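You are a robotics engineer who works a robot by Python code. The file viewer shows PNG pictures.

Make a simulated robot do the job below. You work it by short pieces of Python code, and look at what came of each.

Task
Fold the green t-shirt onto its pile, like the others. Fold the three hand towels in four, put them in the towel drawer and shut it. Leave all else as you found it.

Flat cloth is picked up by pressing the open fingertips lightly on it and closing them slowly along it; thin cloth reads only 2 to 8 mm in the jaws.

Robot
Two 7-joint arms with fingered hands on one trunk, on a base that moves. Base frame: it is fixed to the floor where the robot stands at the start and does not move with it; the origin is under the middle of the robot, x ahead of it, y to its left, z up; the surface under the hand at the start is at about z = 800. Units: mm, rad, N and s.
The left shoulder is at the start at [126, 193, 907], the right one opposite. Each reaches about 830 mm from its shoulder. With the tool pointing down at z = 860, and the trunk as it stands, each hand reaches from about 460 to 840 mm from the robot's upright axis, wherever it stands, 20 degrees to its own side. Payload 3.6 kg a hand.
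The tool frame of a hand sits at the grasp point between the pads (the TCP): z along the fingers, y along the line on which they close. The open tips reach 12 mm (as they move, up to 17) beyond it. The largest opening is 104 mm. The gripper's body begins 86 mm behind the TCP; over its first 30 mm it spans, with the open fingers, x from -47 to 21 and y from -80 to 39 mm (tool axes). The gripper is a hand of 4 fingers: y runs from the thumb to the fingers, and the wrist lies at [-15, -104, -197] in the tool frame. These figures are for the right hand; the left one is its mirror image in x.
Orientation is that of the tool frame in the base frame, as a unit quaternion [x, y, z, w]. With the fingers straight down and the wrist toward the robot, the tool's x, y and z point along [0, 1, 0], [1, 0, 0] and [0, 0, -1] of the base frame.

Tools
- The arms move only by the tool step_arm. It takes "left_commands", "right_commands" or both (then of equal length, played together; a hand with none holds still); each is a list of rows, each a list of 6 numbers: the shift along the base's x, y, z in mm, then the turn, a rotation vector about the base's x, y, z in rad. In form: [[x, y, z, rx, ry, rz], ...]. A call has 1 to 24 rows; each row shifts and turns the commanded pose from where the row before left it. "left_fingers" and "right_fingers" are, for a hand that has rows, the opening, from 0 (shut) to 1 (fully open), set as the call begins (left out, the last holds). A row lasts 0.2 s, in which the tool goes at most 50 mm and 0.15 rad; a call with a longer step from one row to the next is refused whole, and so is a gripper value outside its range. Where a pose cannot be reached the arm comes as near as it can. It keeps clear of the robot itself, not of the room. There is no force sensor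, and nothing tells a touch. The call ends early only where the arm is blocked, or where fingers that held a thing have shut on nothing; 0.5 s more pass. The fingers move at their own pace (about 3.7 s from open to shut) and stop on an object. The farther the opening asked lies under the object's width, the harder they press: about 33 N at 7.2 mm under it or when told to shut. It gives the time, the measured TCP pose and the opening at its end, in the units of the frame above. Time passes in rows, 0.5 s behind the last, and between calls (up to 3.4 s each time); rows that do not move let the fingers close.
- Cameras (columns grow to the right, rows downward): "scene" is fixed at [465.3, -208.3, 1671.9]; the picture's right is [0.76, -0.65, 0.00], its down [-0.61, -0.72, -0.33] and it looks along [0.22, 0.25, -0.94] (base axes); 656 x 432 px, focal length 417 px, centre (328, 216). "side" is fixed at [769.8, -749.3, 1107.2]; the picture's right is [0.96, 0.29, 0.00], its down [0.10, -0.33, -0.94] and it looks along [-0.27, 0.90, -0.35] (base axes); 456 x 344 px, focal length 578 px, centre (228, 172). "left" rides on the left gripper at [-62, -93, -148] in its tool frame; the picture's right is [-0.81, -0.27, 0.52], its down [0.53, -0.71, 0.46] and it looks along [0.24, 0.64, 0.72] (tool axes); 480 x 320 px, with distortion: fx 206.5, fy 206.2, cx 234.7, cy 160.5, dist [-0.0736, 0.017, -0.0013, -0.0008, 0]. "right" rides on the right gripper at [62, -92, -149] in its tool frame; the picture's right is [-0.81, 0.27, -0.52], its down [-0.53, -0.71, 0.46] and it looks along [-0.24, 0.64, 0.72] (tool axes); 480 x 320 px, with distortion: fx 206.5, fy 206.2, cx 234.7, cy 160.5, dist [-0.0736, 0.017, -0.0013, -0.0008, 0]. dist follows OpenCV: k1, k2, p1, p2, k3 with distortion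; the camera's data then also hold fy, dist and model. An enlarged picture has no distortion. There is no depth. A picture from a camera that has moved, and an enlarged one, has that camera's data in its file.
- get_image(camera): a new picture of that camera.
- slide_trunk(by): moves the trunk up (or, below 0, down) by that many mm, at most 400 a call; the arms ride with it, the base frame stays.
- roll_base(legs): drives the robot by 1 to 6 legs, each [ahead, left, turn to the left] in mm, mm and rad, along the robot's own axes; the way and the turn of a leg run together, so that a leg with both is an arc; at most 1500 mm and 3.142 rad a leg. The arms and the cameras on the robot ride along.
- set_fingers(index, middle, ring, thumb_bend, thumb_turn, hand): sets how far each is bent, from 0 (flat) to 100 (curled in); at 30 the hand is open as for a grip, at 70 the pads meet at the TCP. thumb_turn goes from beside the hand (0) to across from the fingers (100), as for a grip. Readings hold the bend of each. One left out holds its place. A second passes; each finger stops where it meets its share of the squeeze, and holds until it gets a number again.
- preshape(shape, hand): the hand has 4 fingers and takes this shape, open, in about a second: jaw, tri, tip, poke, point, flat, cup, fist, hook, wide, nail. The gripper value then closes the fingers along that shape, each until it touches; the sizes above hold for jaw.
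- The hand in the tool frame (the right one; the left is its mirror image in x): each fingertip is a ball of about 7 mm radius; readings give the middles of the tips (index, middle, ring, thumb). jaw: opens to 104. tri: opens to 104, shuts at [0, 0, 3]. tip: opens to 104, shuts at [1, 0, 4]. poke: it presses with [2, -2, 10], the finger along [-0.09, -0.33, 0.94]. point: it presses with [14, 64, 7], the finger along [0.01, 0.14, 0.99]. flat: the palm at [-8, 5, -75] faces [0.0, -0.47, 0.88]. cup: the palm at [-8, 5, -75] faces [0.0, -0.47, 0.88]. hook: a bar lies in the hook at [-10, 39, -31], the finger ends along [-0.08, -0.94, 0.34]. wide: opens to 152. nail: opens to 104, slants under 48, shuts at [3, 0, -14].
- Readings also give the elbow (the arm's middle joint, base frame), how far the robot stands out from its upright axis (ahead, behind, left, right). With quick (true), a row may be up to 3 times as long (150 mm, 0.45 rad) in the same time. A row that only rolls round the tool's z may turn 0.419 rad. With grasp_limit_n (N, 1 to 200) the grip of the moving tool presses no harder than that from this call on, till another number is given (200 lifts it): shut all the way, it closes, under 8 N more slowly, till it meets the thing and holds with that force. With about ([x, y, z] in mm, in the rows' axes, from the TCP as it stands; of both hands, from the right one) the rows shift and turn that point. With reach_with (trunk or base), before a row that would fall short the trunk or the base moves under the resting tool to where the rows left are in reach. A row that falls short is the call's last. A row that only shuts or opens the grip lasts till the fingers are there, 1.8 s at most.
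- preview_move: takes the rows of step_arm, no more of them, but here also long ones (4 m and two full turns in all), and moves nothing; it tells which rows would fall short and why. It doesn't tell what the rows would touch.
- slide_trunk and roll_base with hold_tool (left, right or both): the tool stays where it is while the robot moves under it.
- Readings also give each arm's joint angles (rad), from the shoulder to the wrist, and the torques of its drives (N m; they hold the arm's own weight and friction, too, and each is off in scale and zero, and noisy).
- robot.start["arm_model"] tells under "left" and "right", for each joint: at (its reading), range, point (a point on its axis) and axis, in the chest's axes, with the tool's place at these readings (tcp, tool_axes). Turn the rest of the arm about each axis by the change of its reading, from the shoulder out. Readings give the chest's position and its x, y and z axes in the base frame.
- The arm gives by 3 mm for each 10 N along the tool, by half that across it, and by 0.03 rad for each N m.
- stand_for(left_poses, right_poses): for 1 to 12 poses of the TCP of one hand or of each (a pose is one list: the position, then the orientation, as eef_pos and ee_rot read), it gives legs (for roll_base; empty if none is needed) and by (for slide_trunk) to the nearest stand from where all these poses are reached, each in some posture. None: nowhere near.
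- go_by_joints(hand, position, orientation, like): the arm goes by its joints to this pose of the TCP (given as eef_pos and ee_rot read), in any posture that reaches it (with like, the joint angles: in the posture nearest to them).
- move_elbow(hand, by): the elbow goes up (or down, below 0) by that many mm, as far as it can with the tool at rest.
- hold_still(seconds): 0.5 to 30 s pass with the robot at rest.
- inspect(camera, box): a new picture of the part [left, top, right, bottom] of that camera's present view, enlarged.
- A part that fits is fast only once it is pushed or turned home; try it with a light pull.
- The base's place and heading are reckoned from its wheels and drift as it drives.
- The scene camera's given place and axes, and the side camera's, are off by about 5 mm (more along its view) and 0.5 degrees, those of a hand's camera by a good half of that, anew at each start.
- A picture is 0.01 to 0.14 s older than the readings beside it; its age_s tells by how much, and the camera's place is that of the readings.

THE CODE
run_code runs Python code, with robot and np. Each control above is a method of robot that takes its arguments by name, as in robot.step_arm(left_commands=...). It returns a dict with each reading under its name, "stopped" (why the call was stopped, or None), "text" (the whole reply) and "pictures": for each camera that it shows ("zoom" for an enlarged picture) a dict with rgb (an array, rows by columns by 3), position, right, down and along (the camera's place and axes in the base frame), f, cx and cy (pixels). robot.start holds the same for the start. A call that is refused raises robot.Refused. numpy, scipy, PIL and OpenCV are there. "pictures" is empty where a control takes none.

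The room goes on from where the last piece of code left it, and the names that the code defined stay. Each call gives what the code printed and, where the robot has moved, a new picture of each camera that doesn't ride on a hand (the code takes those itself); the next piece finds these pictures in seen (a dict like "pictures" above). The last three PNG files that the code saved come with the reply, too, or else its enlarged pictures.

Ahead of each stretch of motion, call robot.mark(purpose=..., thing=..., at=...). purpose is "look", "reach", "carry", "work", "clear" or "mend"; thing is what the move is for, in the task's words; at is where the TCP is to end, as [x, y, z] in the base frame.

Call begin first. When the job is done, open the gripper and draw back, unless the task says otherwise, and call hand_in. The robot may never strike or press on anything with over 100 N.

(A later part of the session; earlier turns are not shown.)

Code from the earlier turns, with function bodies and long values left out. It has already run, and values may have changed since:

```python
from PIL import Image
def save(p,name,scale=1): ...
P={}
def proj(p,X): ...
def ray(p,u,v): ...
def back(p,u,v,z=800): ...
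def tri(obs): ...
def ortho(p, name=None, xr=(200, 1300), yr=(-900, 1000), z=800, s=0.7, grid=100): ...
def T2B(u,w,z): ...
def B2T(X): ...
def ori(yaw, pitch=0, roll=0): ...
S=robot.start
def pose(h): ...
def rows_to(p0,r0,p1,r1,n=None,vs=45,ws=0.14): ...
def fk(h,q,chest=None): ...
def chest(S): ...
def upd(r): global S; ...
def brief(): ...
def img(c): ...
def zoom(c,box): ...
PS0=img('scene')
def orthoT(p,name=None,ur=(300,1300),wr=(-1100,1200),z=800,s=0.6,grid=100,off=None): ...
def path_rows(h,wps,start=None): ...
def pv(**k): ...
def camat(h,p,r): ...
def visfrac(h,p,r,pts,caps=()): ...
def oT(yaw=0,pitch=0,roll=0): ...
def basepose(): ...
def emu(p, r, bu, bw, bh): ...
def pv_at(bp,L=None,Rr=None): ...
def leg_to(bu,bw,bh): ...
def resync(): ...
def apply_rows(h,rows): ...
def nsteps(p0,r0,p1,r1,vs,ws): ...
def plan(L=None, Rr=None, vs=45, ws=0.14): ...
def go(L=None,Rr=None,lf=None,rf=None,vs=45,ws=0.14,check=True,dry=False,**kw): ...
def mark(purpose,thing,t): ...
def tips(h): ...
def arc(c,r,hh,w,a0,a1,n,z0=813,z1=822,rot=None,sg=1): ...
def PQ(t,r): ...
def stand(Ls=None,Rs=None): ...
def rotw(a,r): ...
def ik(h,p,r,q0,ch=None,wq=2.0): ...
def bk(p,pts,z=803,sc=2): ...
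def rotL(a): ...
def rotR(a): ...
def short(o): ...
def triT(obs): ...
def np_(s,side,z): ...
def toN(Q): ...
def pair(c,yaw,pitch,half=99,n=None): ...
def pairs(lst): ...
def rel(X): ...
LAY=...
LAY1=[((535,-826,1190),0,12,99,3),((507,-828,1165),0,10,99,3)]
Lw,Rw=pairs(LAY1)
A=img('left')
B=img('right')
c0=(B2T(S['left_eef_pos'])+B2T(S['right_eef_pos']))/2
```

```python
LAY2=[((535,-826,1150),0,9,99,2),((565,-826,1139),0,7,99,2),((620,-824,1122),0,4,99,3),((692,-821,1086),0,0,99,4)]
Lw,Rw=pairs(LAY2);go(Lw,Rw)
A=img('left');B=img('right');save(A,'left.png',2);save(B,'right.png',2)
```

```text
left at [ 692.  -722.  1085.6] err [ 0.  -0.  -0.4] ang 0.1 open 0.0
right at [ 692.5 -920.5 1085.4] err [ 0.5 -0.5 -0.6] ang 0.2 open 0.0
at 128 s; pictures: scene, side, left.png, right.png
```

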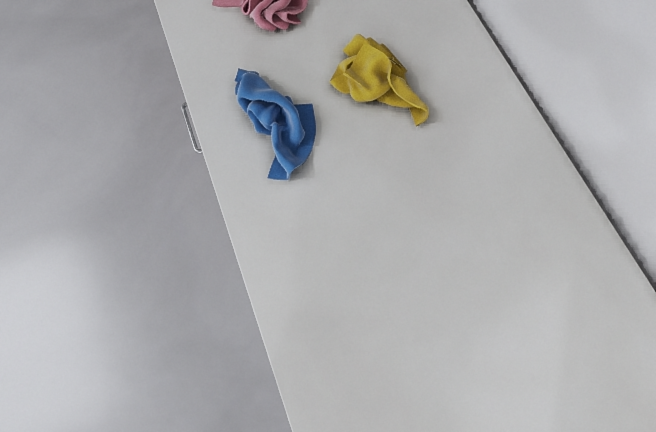

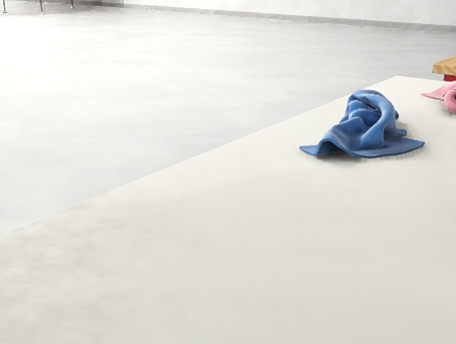

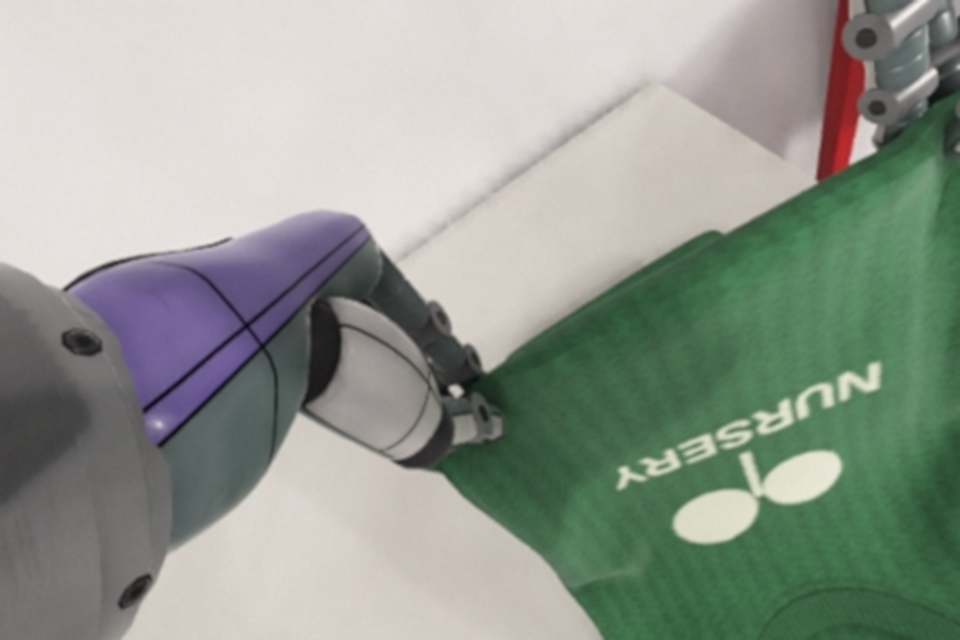

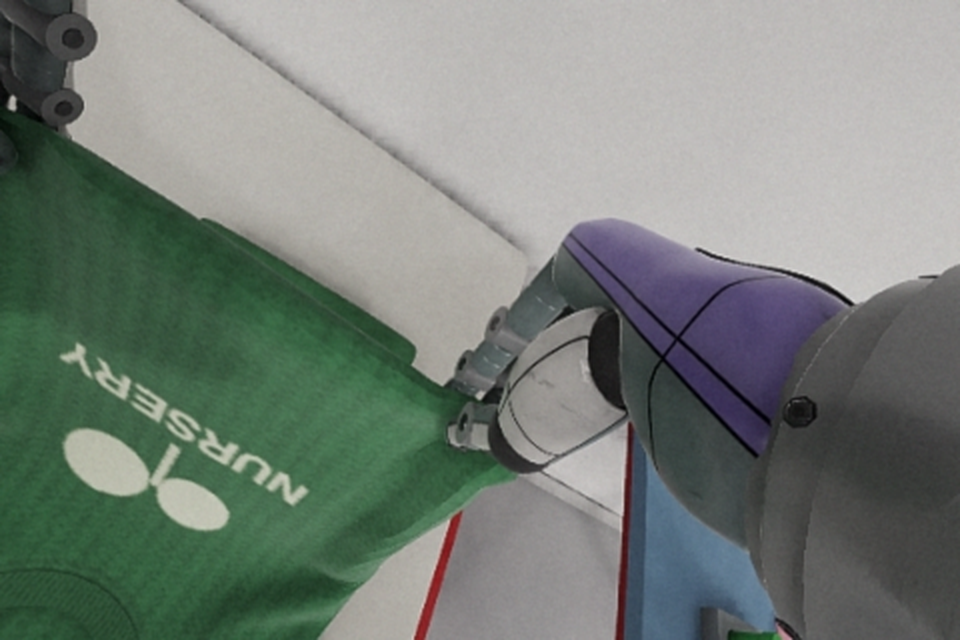

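```python
print(bk(A,[(708,231)],830),bk(B,[(203,219),(414,347)],830), triT([(A,715,516),(B,106,462)]), triT([(A,802,477),(B,193,504)]))
upd(robot.roll_base(legs=[[135,0,0]],hold_tool='both'));resync();print(basepose())
LAY3=[((757,-818,1032),0,-5,99,4),((810,-815,965),0,-10,99,4),((835,-813,915),0,-15,99,3),((842,-812,885),0,-20,99,3)]
Lw,Rw=pairs(LAY3);go(Lw,Rw);brief()
A=img('left');B=img('right');save(A,'left.png',2);save(B,'right.png',2)
```

```text
[[ 878.1 -939.8  830. ]] [[ 873.1 -676.7  830. ]
 [ 877.6 -942.4  830. ]] (array([ 630.9, -783.7,  906.6]), array([0.2, 0.2])) (array([ 629.9, -840.6,  910.6]), array([0.6, 0.6]))
(np.float64(173.93599289223863), np.float64(-819.6635409584783), np.float64(-0.19515659347415593))
left at [ 842.1 -713.5  884.2] err [ 0.1 -0.5 -0.8] ang 0.3 open 0.0
right at [ 842.4 -911.3  884.4] err [ 0.4 -0.3 -0.6] ang 0.2 open 0.0
left T [ 842.1 -713.5  884.2] B [557.3, -952.7, 884.2] open 0.0 q [ 2.12  0.34 -1.54  0.97  1.36 -1.34  0.65] elb [ 561. -552. 1104.]
right T [ 842.4 -911.3  884.4] B [491.9, -1139.4, 884.4] open 0.0 q [ 2.05  0.29 -1.39  0.94  1.24 -1.41  0.65] elb [  564. -1075.  1088.]
base [-108.1, -830.9, -0.342] chest [-45.8, -854.7, 1118.5] [0.7978, -0.2822, -0.5328] trunk [-340.0, 196.0] out [740.0, 280.0, 340.0, 320.0] clock 135.1
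at 135 s; pictures: scene, side, left.png, right.png
```

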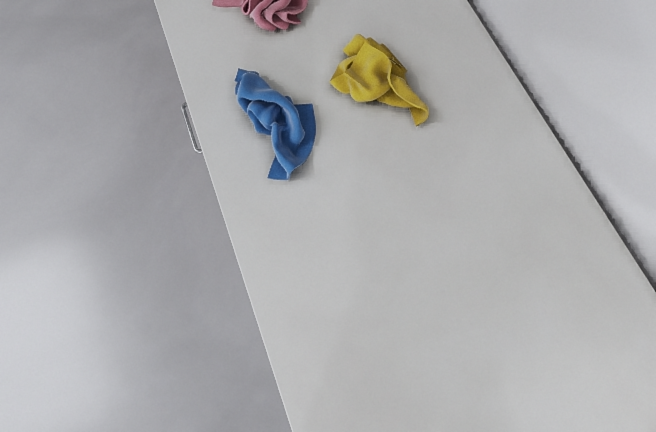

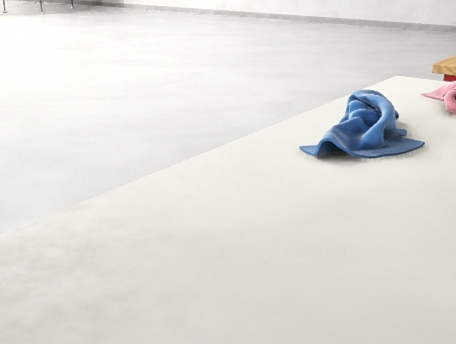

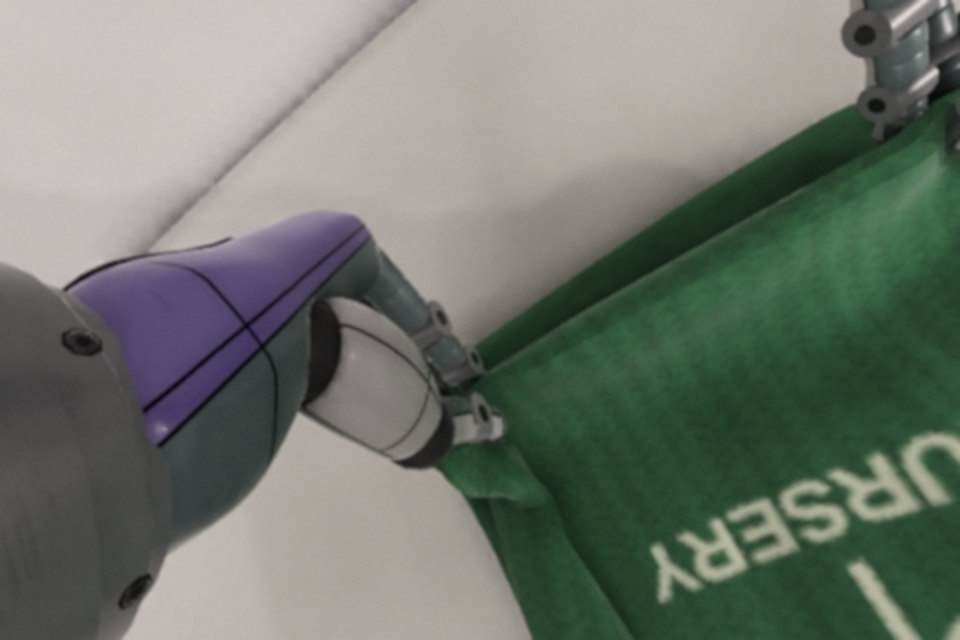

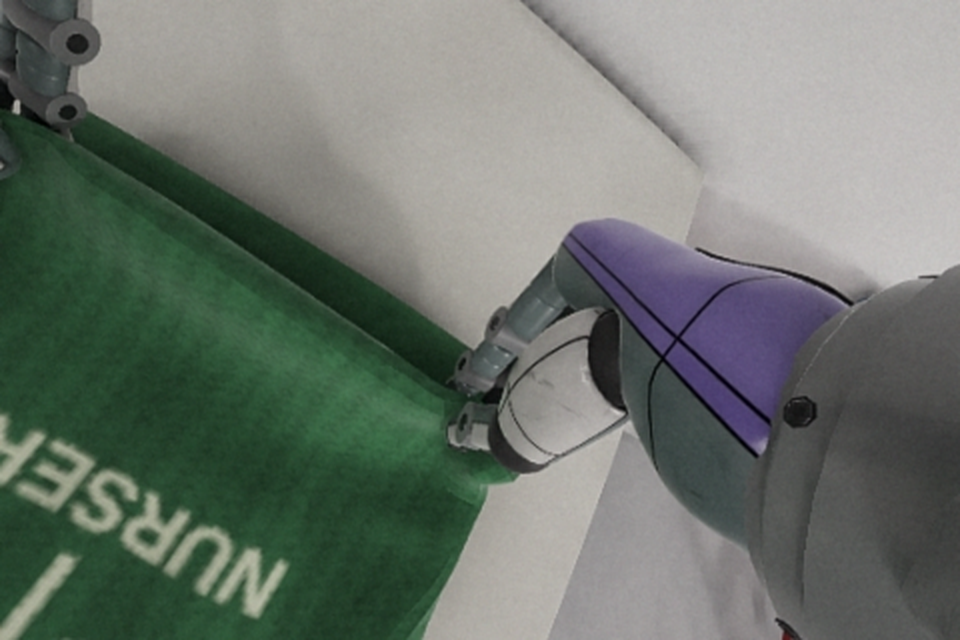

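```python
print(triT([(A,808,510),(B,118,505)]),bk(A,[(530,636),(490,540)],835),bk(B,[(425,636),(470,530)],835),bk(A,[(600,262)],830),bk(B,[(300,245)],830))
Lw,Rw=pairs([((846,-812,874),0,-22,99,2)]);go(Lw,Rw)
mark('clear','green t-shirt',(600,-900,1050))
Lw,Rw=pairs([((846,-812,874),0,-22,99,2),((856,-812,878),0,-20,99,5),((858,-812,930),0,-12,99,3),((740,-812,1010),0,0,130,4),((610,-812,1060),0,0,170,4)]);go(Lw,Rw,lf=0.6,rf=0.6)
A=img('left');B=img('right');save(A,'left.png',2);save(B,'right.png',2)
```

```text
(array([ 733.7, -809.8,  829.6]), array([0.3, 0.3])) [[ 732.6 -667.4  835. ]
 [ 781.5 -669.6  835. ]] [[ 735.1 -966.5  835. ]
 [ 790.8 -964.8  835. ]] [[ 881.9 -796.3  830. ]] [[ 878.2 -806.6  830. ]]
left at [ 845.7 -713.6  873.3] err [-0.3 -0.6 -0.7] ang 0.4 open 0.0
right at [ 846.  -910.8  873.8] err [-0.   0.2 -0.2] ang 0.3 open 0.0
left at [ 610.4 -641.9 1059.2] err [ 0.4  0.1 -0.8] ang 0.1 open 61.5
right at [ 609.4 -981.2 1059.7] err [-0.6  0.8 -0.3] ang 0.2 open 63.5
at 142 s; pictures: scene, side, left.png, right.png
```

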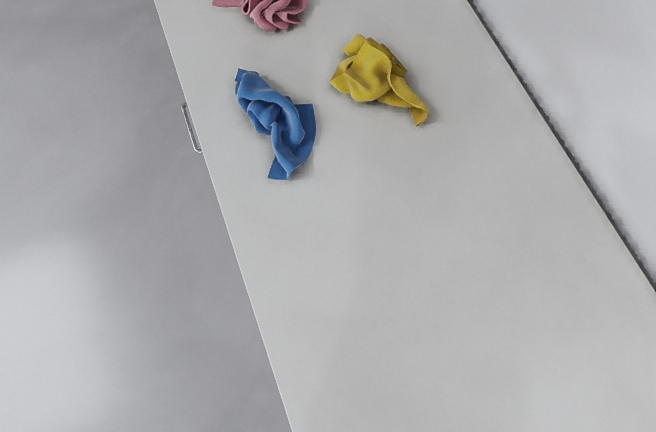

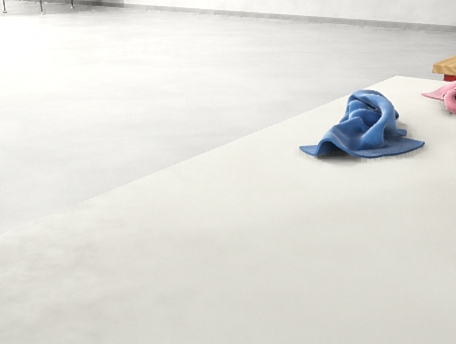

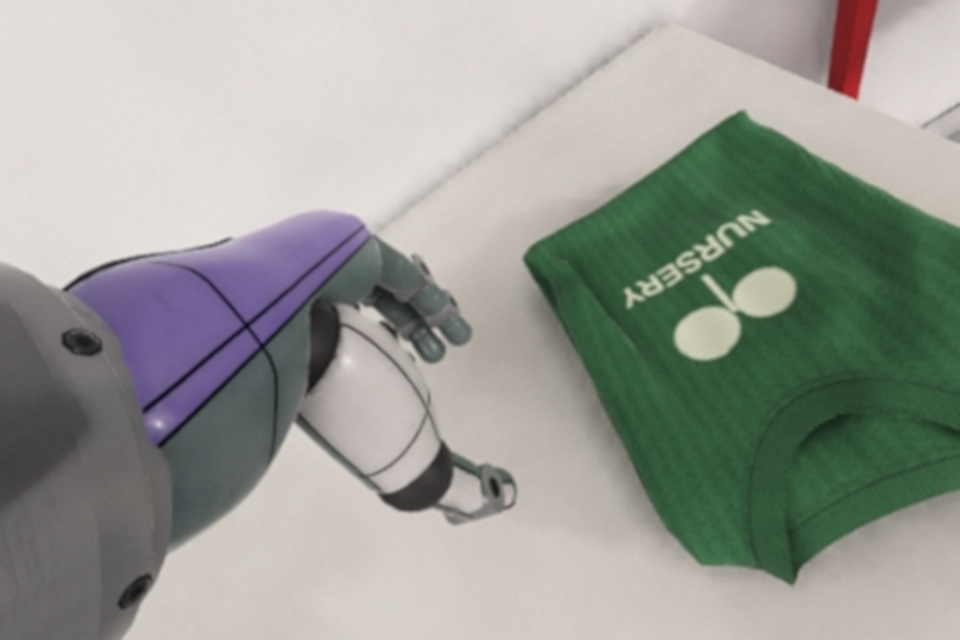

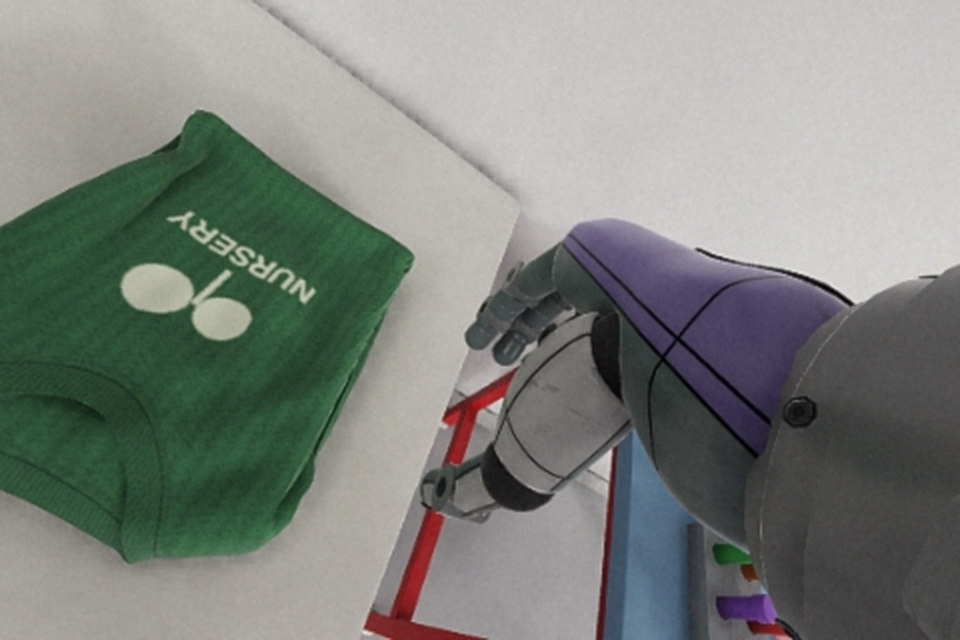

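```python
for n,o in dict(logoL=[(A,707,334),(B,157,288)],logoR=[(A,765,291),(B,222,319)],S=[(A,703,256),(B,244,258)],neck=[(A,862,378),(B,50,361)]).items(): print(n,triT(o))
a=orthoT(A,None,ur=(440,940),wr=(-1030,-600),s=1.5,grid=50,z=845);b=orthoT(B,None,ur=(440,940),wr=(-1030,-600),s=1.5,grid=50,z=845)
Image.fromarray(np.hstack([a,b])).save('o1.png')
save(zoom('left',[250,50,480,300]),'z1.png',3);save(zoom('right',[0,50,230,300]),'z2.png',3)
```

```text
logoL (array([ 674. , -777.9,  853.4]), array([0.1, 0.1]))
logoR (array([ 677.7, -833.5,  858.9]), array([0.6, 0.6]))
S (array([ 731.6, -815.1,  870.3]), array([0.4, 0.4]))
neck (array([ 570.4, -804.5,  942.5]), array([0., 0.]))
at 142 s; pictures: o1.png, z1.png, z2.png
```

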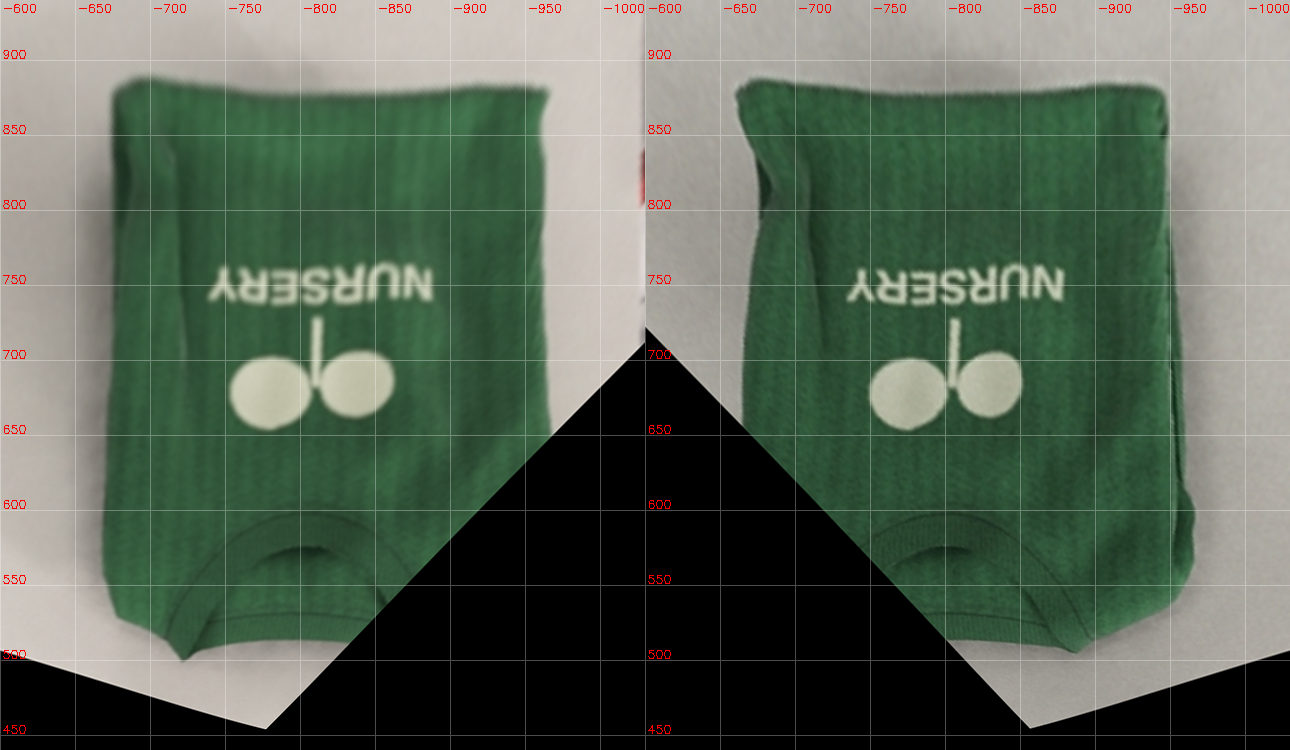

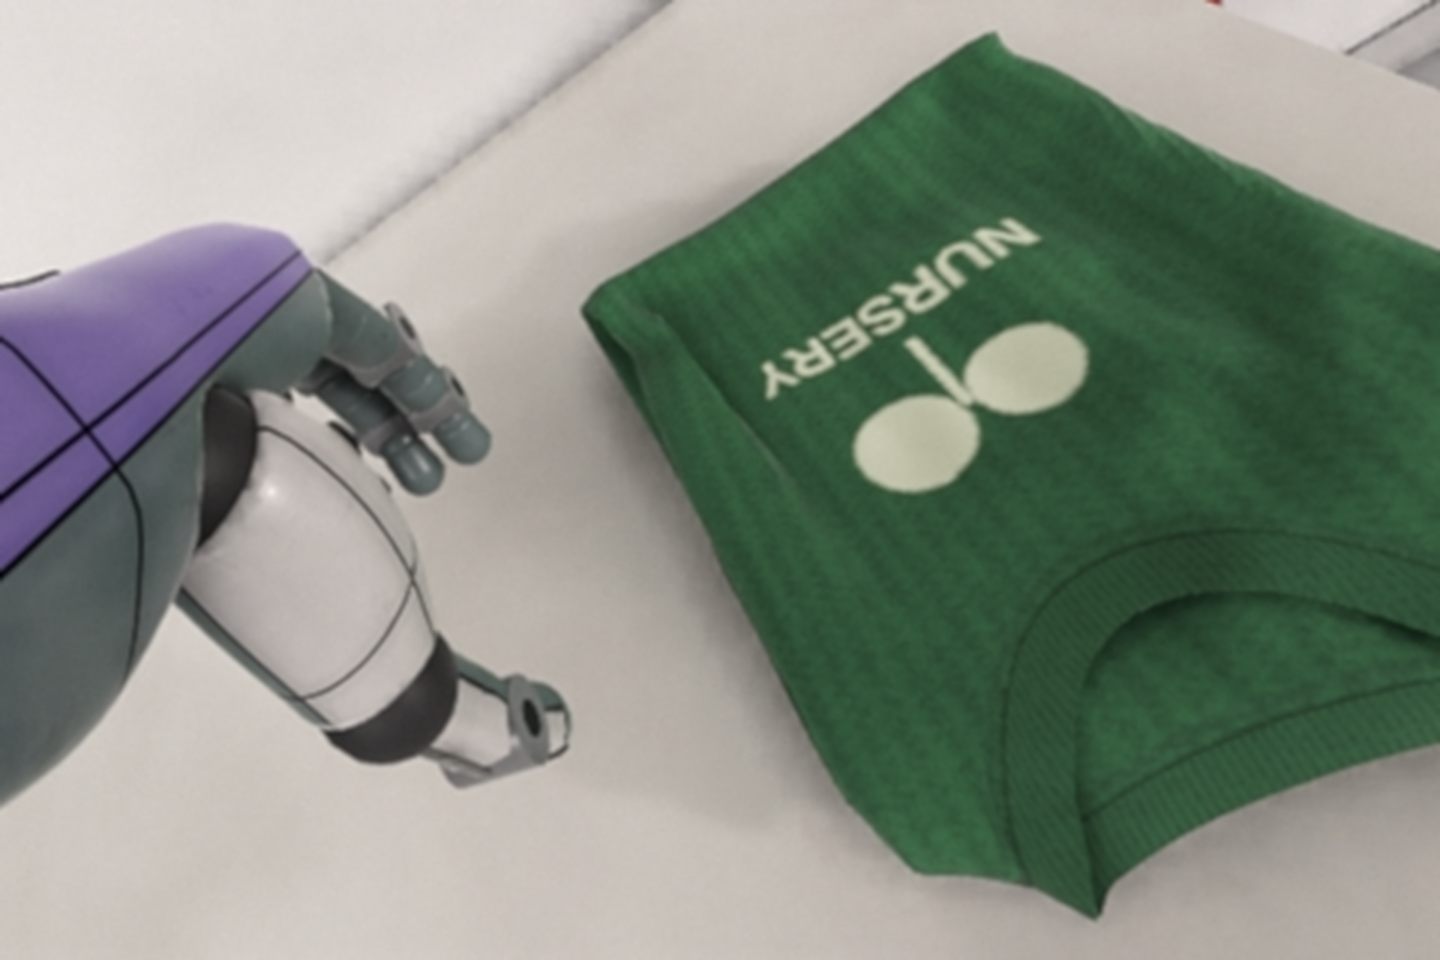

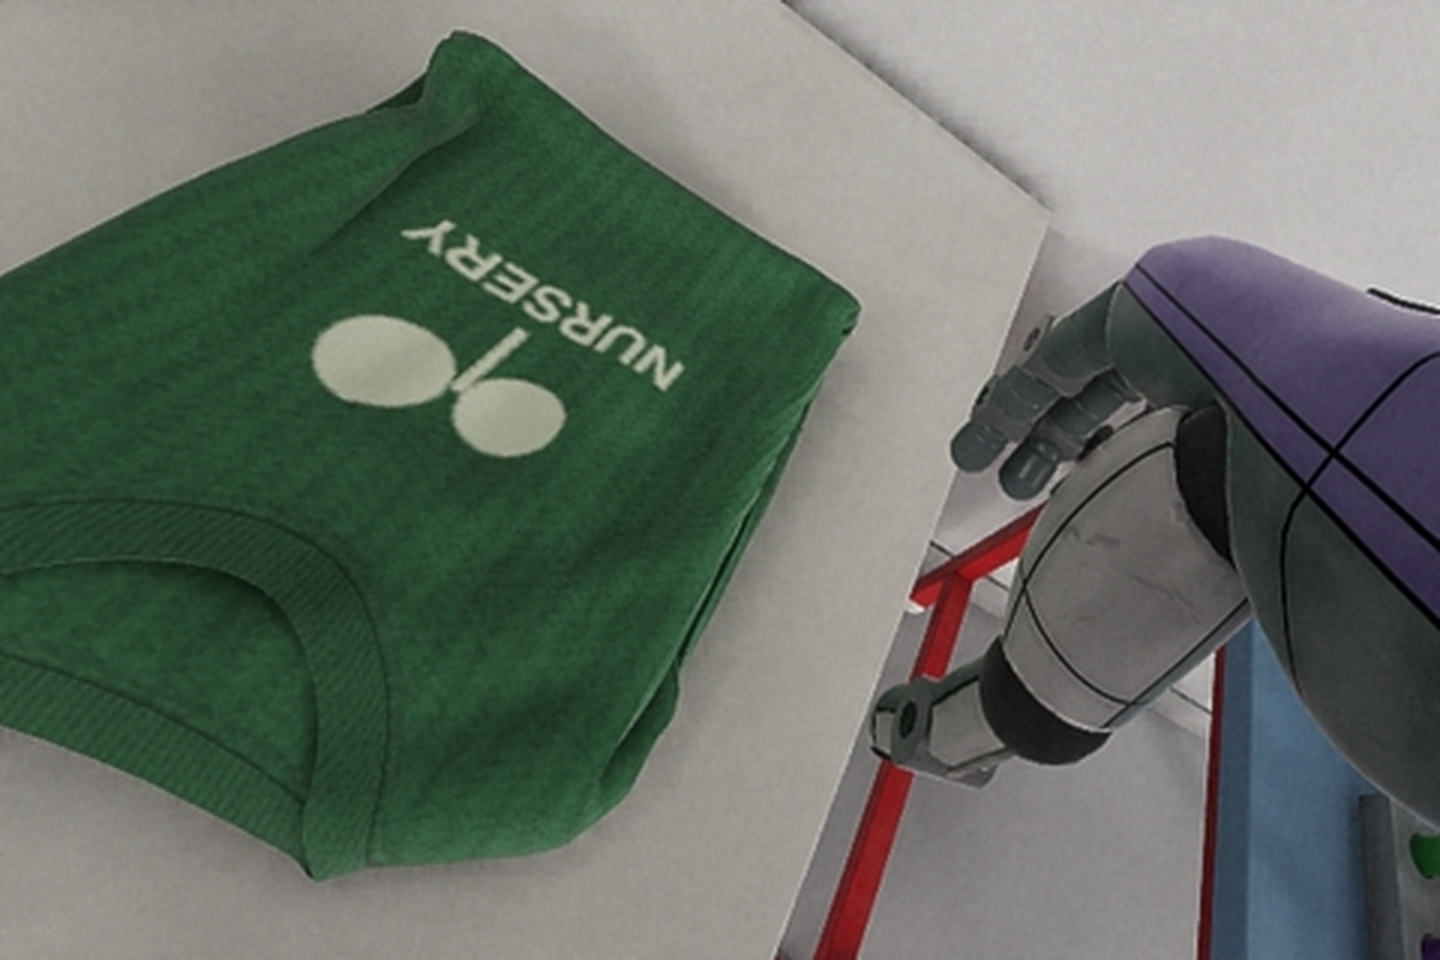

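```python
zb=zoom('scene',[200,55,360,195]);save(zb,'z1.png',2)
zy=zoom('scene',[310,20,460,140]);save(zy,'z2.png',2)
zk=zoom('scene',[200,0,330,60]);
zs=zoom('side',[280,70,456,180]);save(zs,'z3.png',3)
print('handle',tri([(PS0,183,104),(P['left'],303/2,584/2)]),tri([(PS0,195,150),(P['left'],395/2,594/2)]))
print(B2T(tri([(PS0,183,104),(P['left'],303/2,584/2)])[0]),B2T(tri([(PS0,195,150),(P['left'],395/2,594/2)])[0]))
```

```text
handle (array([604.22087414, 588.06371375, 664.18481121]), [np.float64(2.252018593256528), np.float64(2.2520185932567296)]) (array([548.49280228, 448.72826753, 655.938287  ]), [np.float64(0.5715630396187608), np.float64(0.571563039618746)])
[374.58291011 755.37370858 664.18481121] [368.30074958 605.43865923 655.938287  ]
at 142 s; pictures: z1.png, z2.png, z3.png
```

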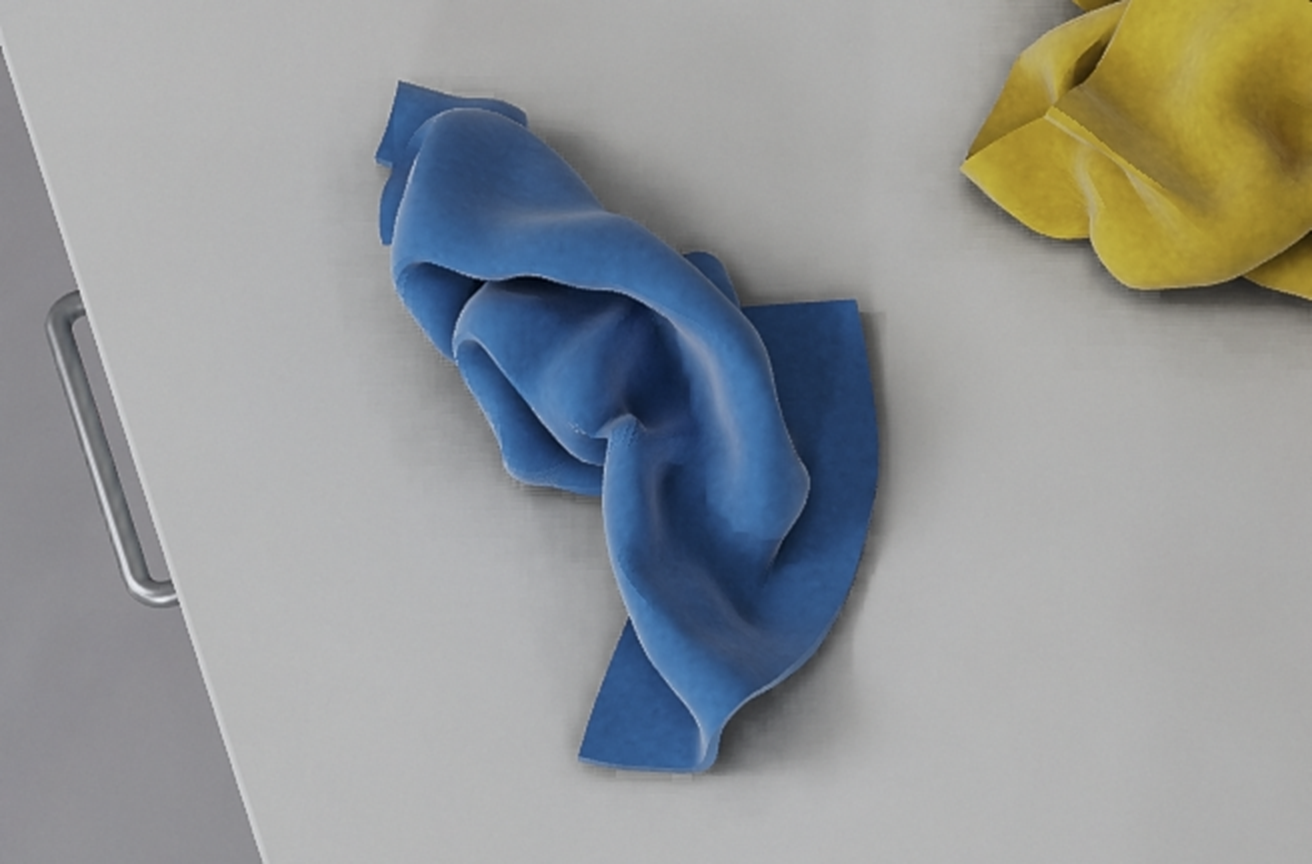

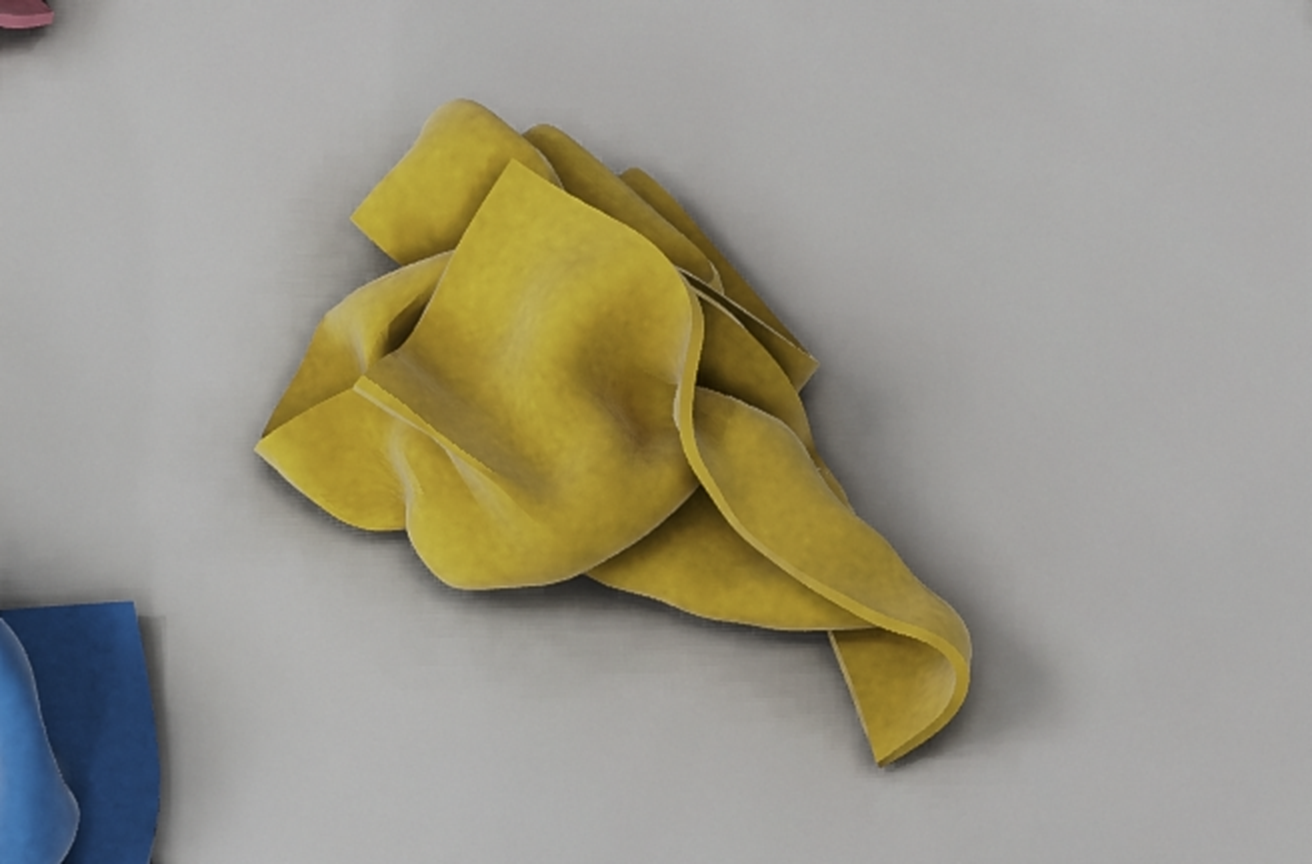

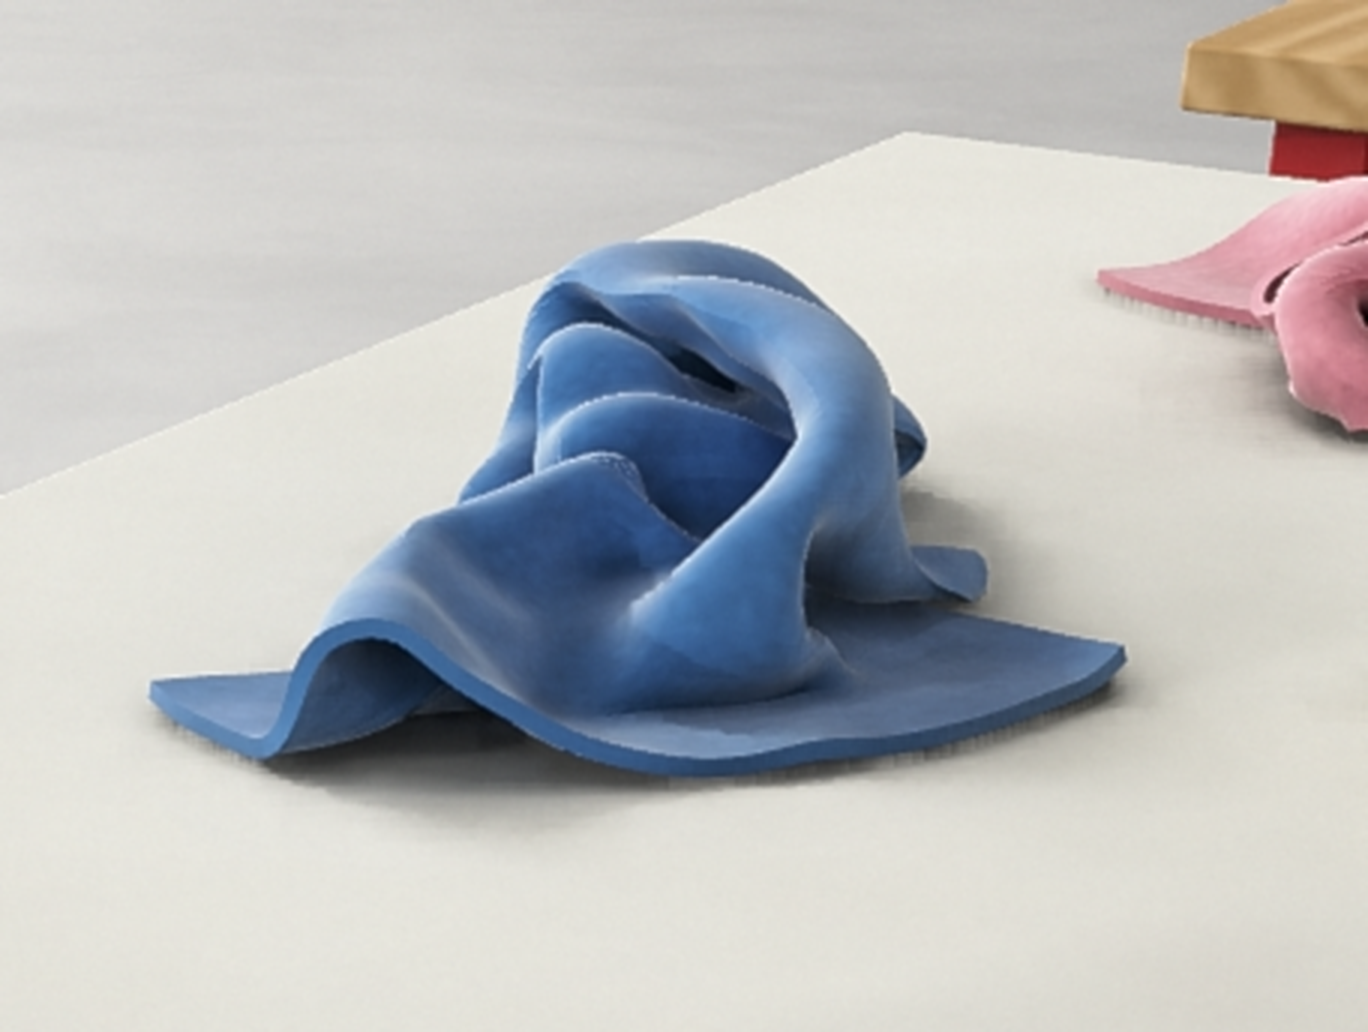

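```python
def tri3(obs):
    X,res=tri([(p,x/s,y/s) for p,x,y,s in obs]);return B2T(X).round(1),np.round(res,1)
print('c1',tri3([(zb,580,758,2),(zs,151,684,3)]),'c2',tri3([(zb,857,300,2),(zs,1124,648,3)]),'hump',tri3([(zb,712,735,2),(zs,370,622,3)]),'val',tri3([(zb,700,770,2),(zs,268,745,3)]))
print(bk(zb,[(580,758),(857,300),(700,770),(628,620),(745,308),(875,450),(830,620),(400,82)],805))
def orthoZ(p,name,ur,wr,z=806,s=3): return orthoT(p,name,ur=ur,wr=wr,z=z,s=s,grid=50)
orthoZ(zb,'o1.png',(470,760),(320,730))
for yl,yr in [(62,160),(62,130),(62,115)]:
    print(yl,yr,stand([((545,410,815),oT(yl))],[((660,520,815),oT(yr))]))
```

```text
c1 (array([521.9, 377.4, 806.8]), array([3.8, 3.8])) c2 (array([685.9, 525.1, 808.4]), array([3.7, 3.7])) hump (array([574.1, 360.9, 832.6]), array([3.2, 3.2])) val (array([561.5, 357.3, 806.1]), array([3.8, 3.8]))
[[525.  380.9 805. ]
 [690.  529.8 805. ]
 [564.7 360.3 805. ]
 [559.9 428.5 805. ]
 [647.5 542.3 805. ]
 [672.6 463.5 805. ]
 [630.9 400.9 805. ]
 [552.5 695.4 805. ]]
62 160 (253, 305, 30, 0.0)
62 130 (253, 380, 0, -100.0)
62 115 (253, 380, 0, 0.0)
at 142 s; pictures: scene, side, o1.png
```

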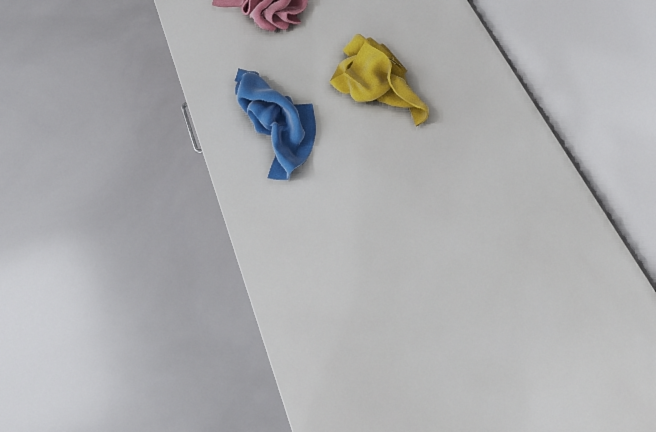

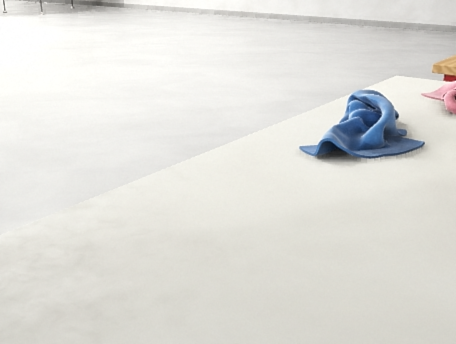

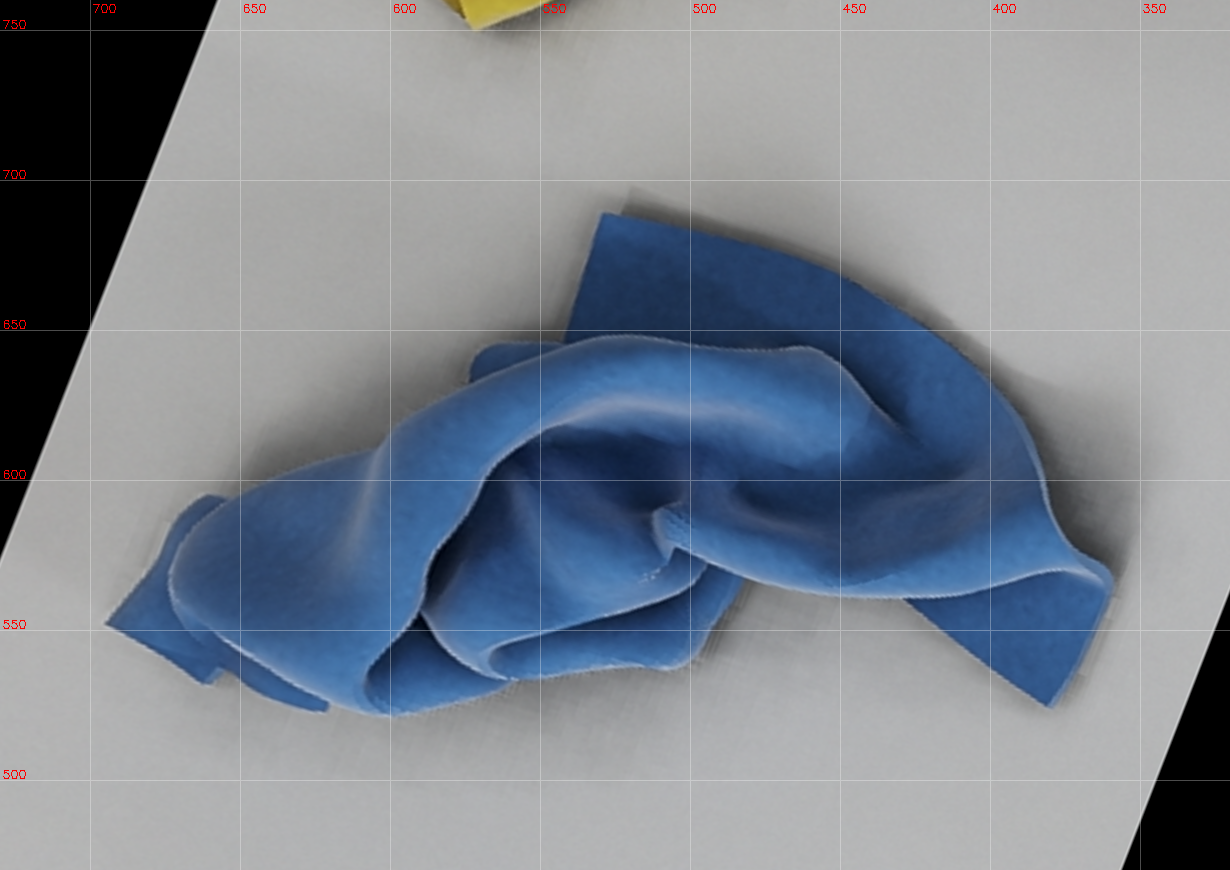

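```python
for bp in [(250,60,55),(230,80,50),(260,30,60),(220,130,45)]:
    L=[(T2B(540,370,900),oT(95)),(T2B(552,387,815),oT(102)),(T2B(545,380,900),oT(102)),(T2B(500,400,1100),oT(102,10))]
    Rr=[(T2B(680,490,920),oT(110)),(T2B(662,514,815),oT(120)),(T2B(680,490,900),oT(105)),(T2B(720,350,1100),oT(50,10))]
    print(bp,short(pv_at(bp,L,Rr)))
```

```text
(250, 60, 55) ["left :row 4 (row 4: the arm would meet the robot's body; short by 28.0 mm and 0.017 rad; the last pose is in reach w"]
(230, 80, 50) ["left :row 4 (row 4: the arm would meet the robot's body; short by 23.0 mm and 0.017 rad; the last pose is in reach w"]
(260, 30, 60) ["left :row 4 (row 4: the arm would meet the robot's body; short by 9.0 mm and 0.0 rad; the last pose is in reach with"]
(220, 130, 45) ["left :row 4 (row 4: the arm would meet the robot's body; short by 45.0 mm and 0.035 rad; the last pose is in reach w"]
at 142 s; pictures: scene, side
```

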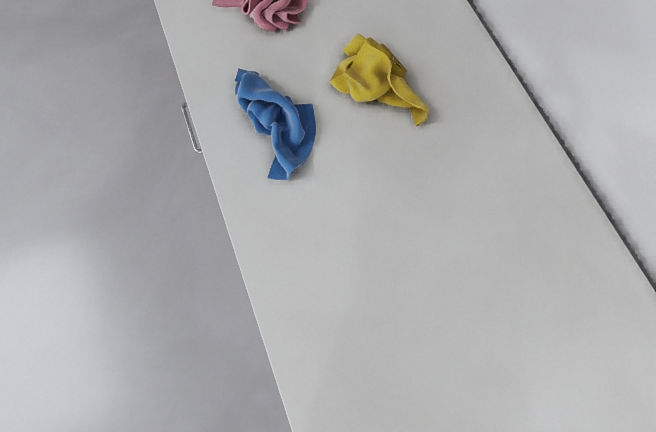

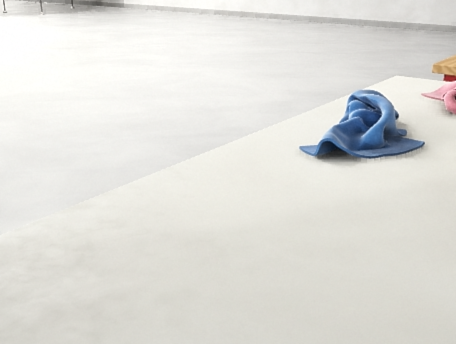

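```python
mark('reach','blue hand towel',(662,514,880))
upd(robot.roll_base(legs=[leg_to(240,20,55)]));resync();brief();print(basepose())
Lw=[((480,390,980),oT(80)),((548,380,880),oT(102))];Rw=[((680,400,980),oT(85)),((672,505,895),oT(118))]
go(Lw,Rw,lf=0.27,rf=0.31);brief()
A=img('left');B=img('right');save(A,'left.png',2);save(B,'right.png',2)
```

```text
left T [ 327.3  475.6 1059.4] B [466.7, 339.9, 1059.4] open 61.5 q [ 2.54  1.09 -1.42  2.34  1.44 -1.6   1.24] elb [ -14.  466. 1179.]
right T [ 608.4  285.4 1059.8] B [668.7, 67.1, 1059.8] open 63.5 q [ 2.33  1.   -1.18  2.34  1.4  -1.74  1.28] elb [ 748.   -8. 1157.]
base [228.5, -61.5, 0.638] chest [277.1, -24.8, 1119.2] [0.6796, 0.505, -0.532] trunk [-341.0, 196.0] out [500.0, 280.0, 520.0, 510.0] clock 148.6
(np.float64(235.9542869518746), np.float64(17.890625171648736), np.float64(55.95470732934652))
left at [547.7 380.4 879.7] err [-0.3  0.4 -0.3] ang 0.3 open 28.2
right at [673.2 505.7 894.2] err [ 1.2  0.7 -0.8] ang 0.2 open 32.8
left T [547.7 380.4 879.7] B [643.0, 176.9, 879.7] open 28.2 q [ 2.32 -0.02 -1.85  1.68  1.33 -1.78  2.47] elb [ 321.  426. 1158.]
right T [673.2 505.7 894.2] B [803.0, 253.4, 894.2] open 32.8 q [ 1.93  0.52 -1.23  1.15  1.63 -1.14 -0.55] elb [ 704.  135. 1060.]
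base [228.4, -61.4, 0.638] chest [277.1, -24.4, 1119.2] [0.6796, 0.5049, -0.5322] trunk [-341.0, 196.0] out [710.0, 280.0, 260.0, 400.0] clock 151.6
at 152 s; pictures: scene, side, left.png, right.png
```

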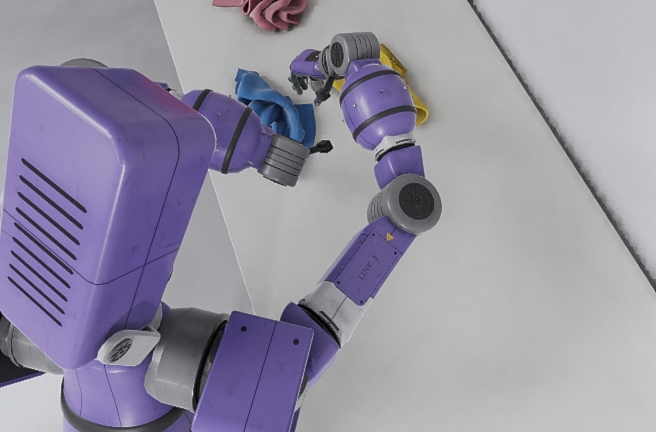

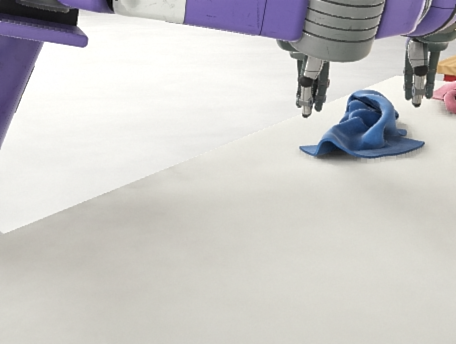

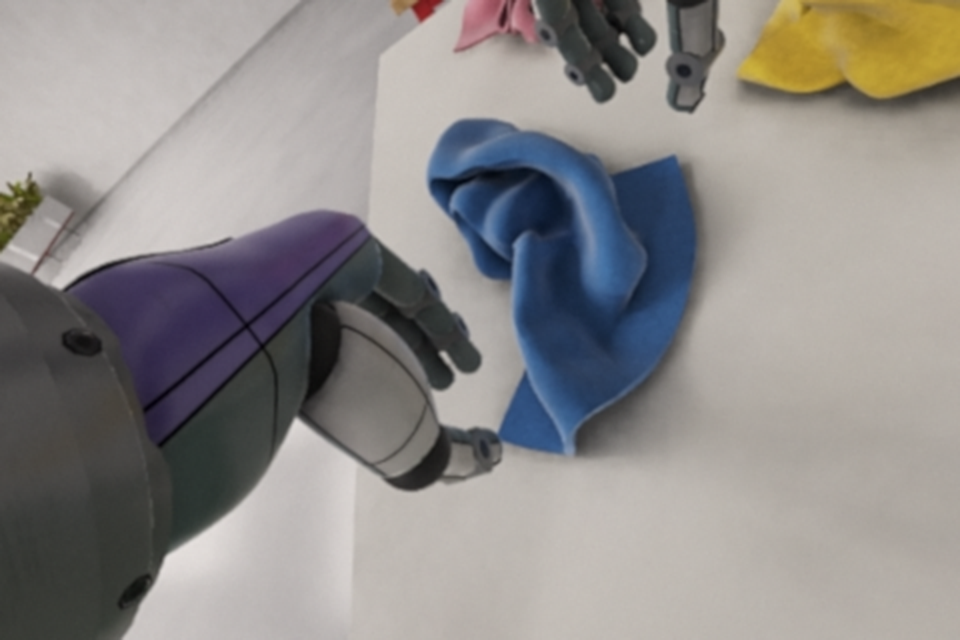

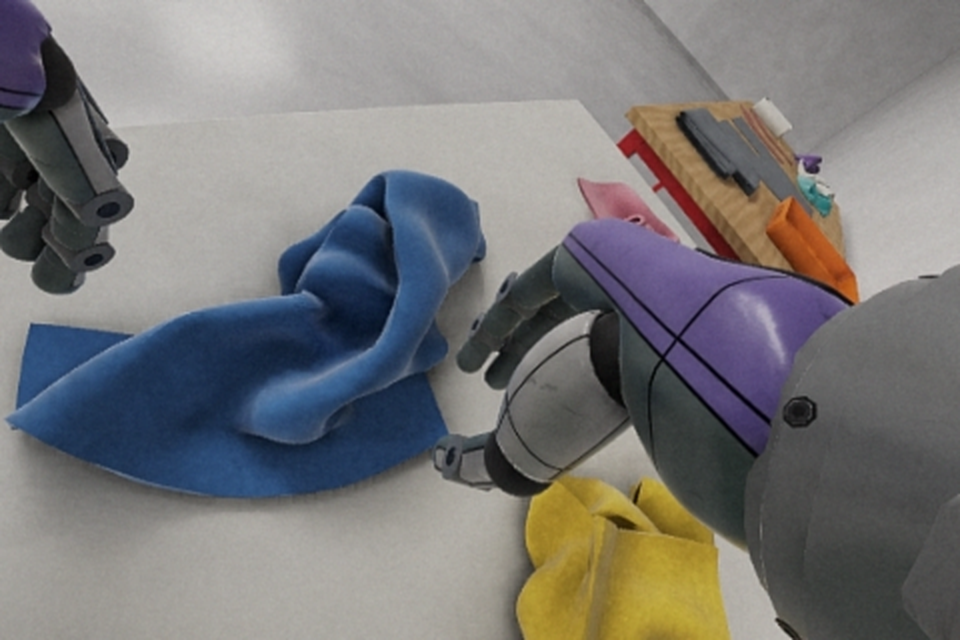

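```python
print('c1',bk(A,[(498,437),(526,371),(562,452)],805),bk(B,[(31,323),(137,333),(16,405)],805))
print('c2',bk(A,[(675,155),(613,176),(696,240)],806),bk(B,[(449,436),(428,372),(370,478)],806))
print('hump',triT([(A,570,440),(B,8,420)]),'peak',triT([(A,526,234),(B,312,293)]))
print('edge',bk(A,[(353,600),(378,70)],800),bk(B,[(130,126),(578,99)],800))
a=orthoT(A,None,ur=(480,740),wr=(320,620),s=2.2,grid=50,z=806);b=orthoT(B,None,ur=(480,740),wr=(320,620),s=2.2,grid=50,z=806)
Image.fromarray(np.hstack([a,b])).save('o1.png')
```

```text
c1 [[522.8 388.4 805. ]
 [549.  424.7 805. ]
 [560.1 369.1 805. ]] [[526.1 390.3 805. ]
 [548.8 425.  805. ]
 [561.6 372.5 805. ]]
c2 [[688.5 540.6 806. ]
 [646.6 550.  806. ]
 [671.4 466.4 806. ]] [[691.  542.1 806. ]
 [648.3 558.  806. ]
 [680.1 483.5 806. ]]
hump (array([570.6, 369.9, 817.6]), array([1., 1.])) peak (array([579.4, 500.7, 840.4]), array([1.5, 1.5]))
edge [[ 402.4  313.   800. ]
 [ 396.3 1082.9  800. ]] [[ 405.6  480.2  800. ]
 [ 392.7 1161.2  800. ]]
at 152 s; pictures: o1.png
```

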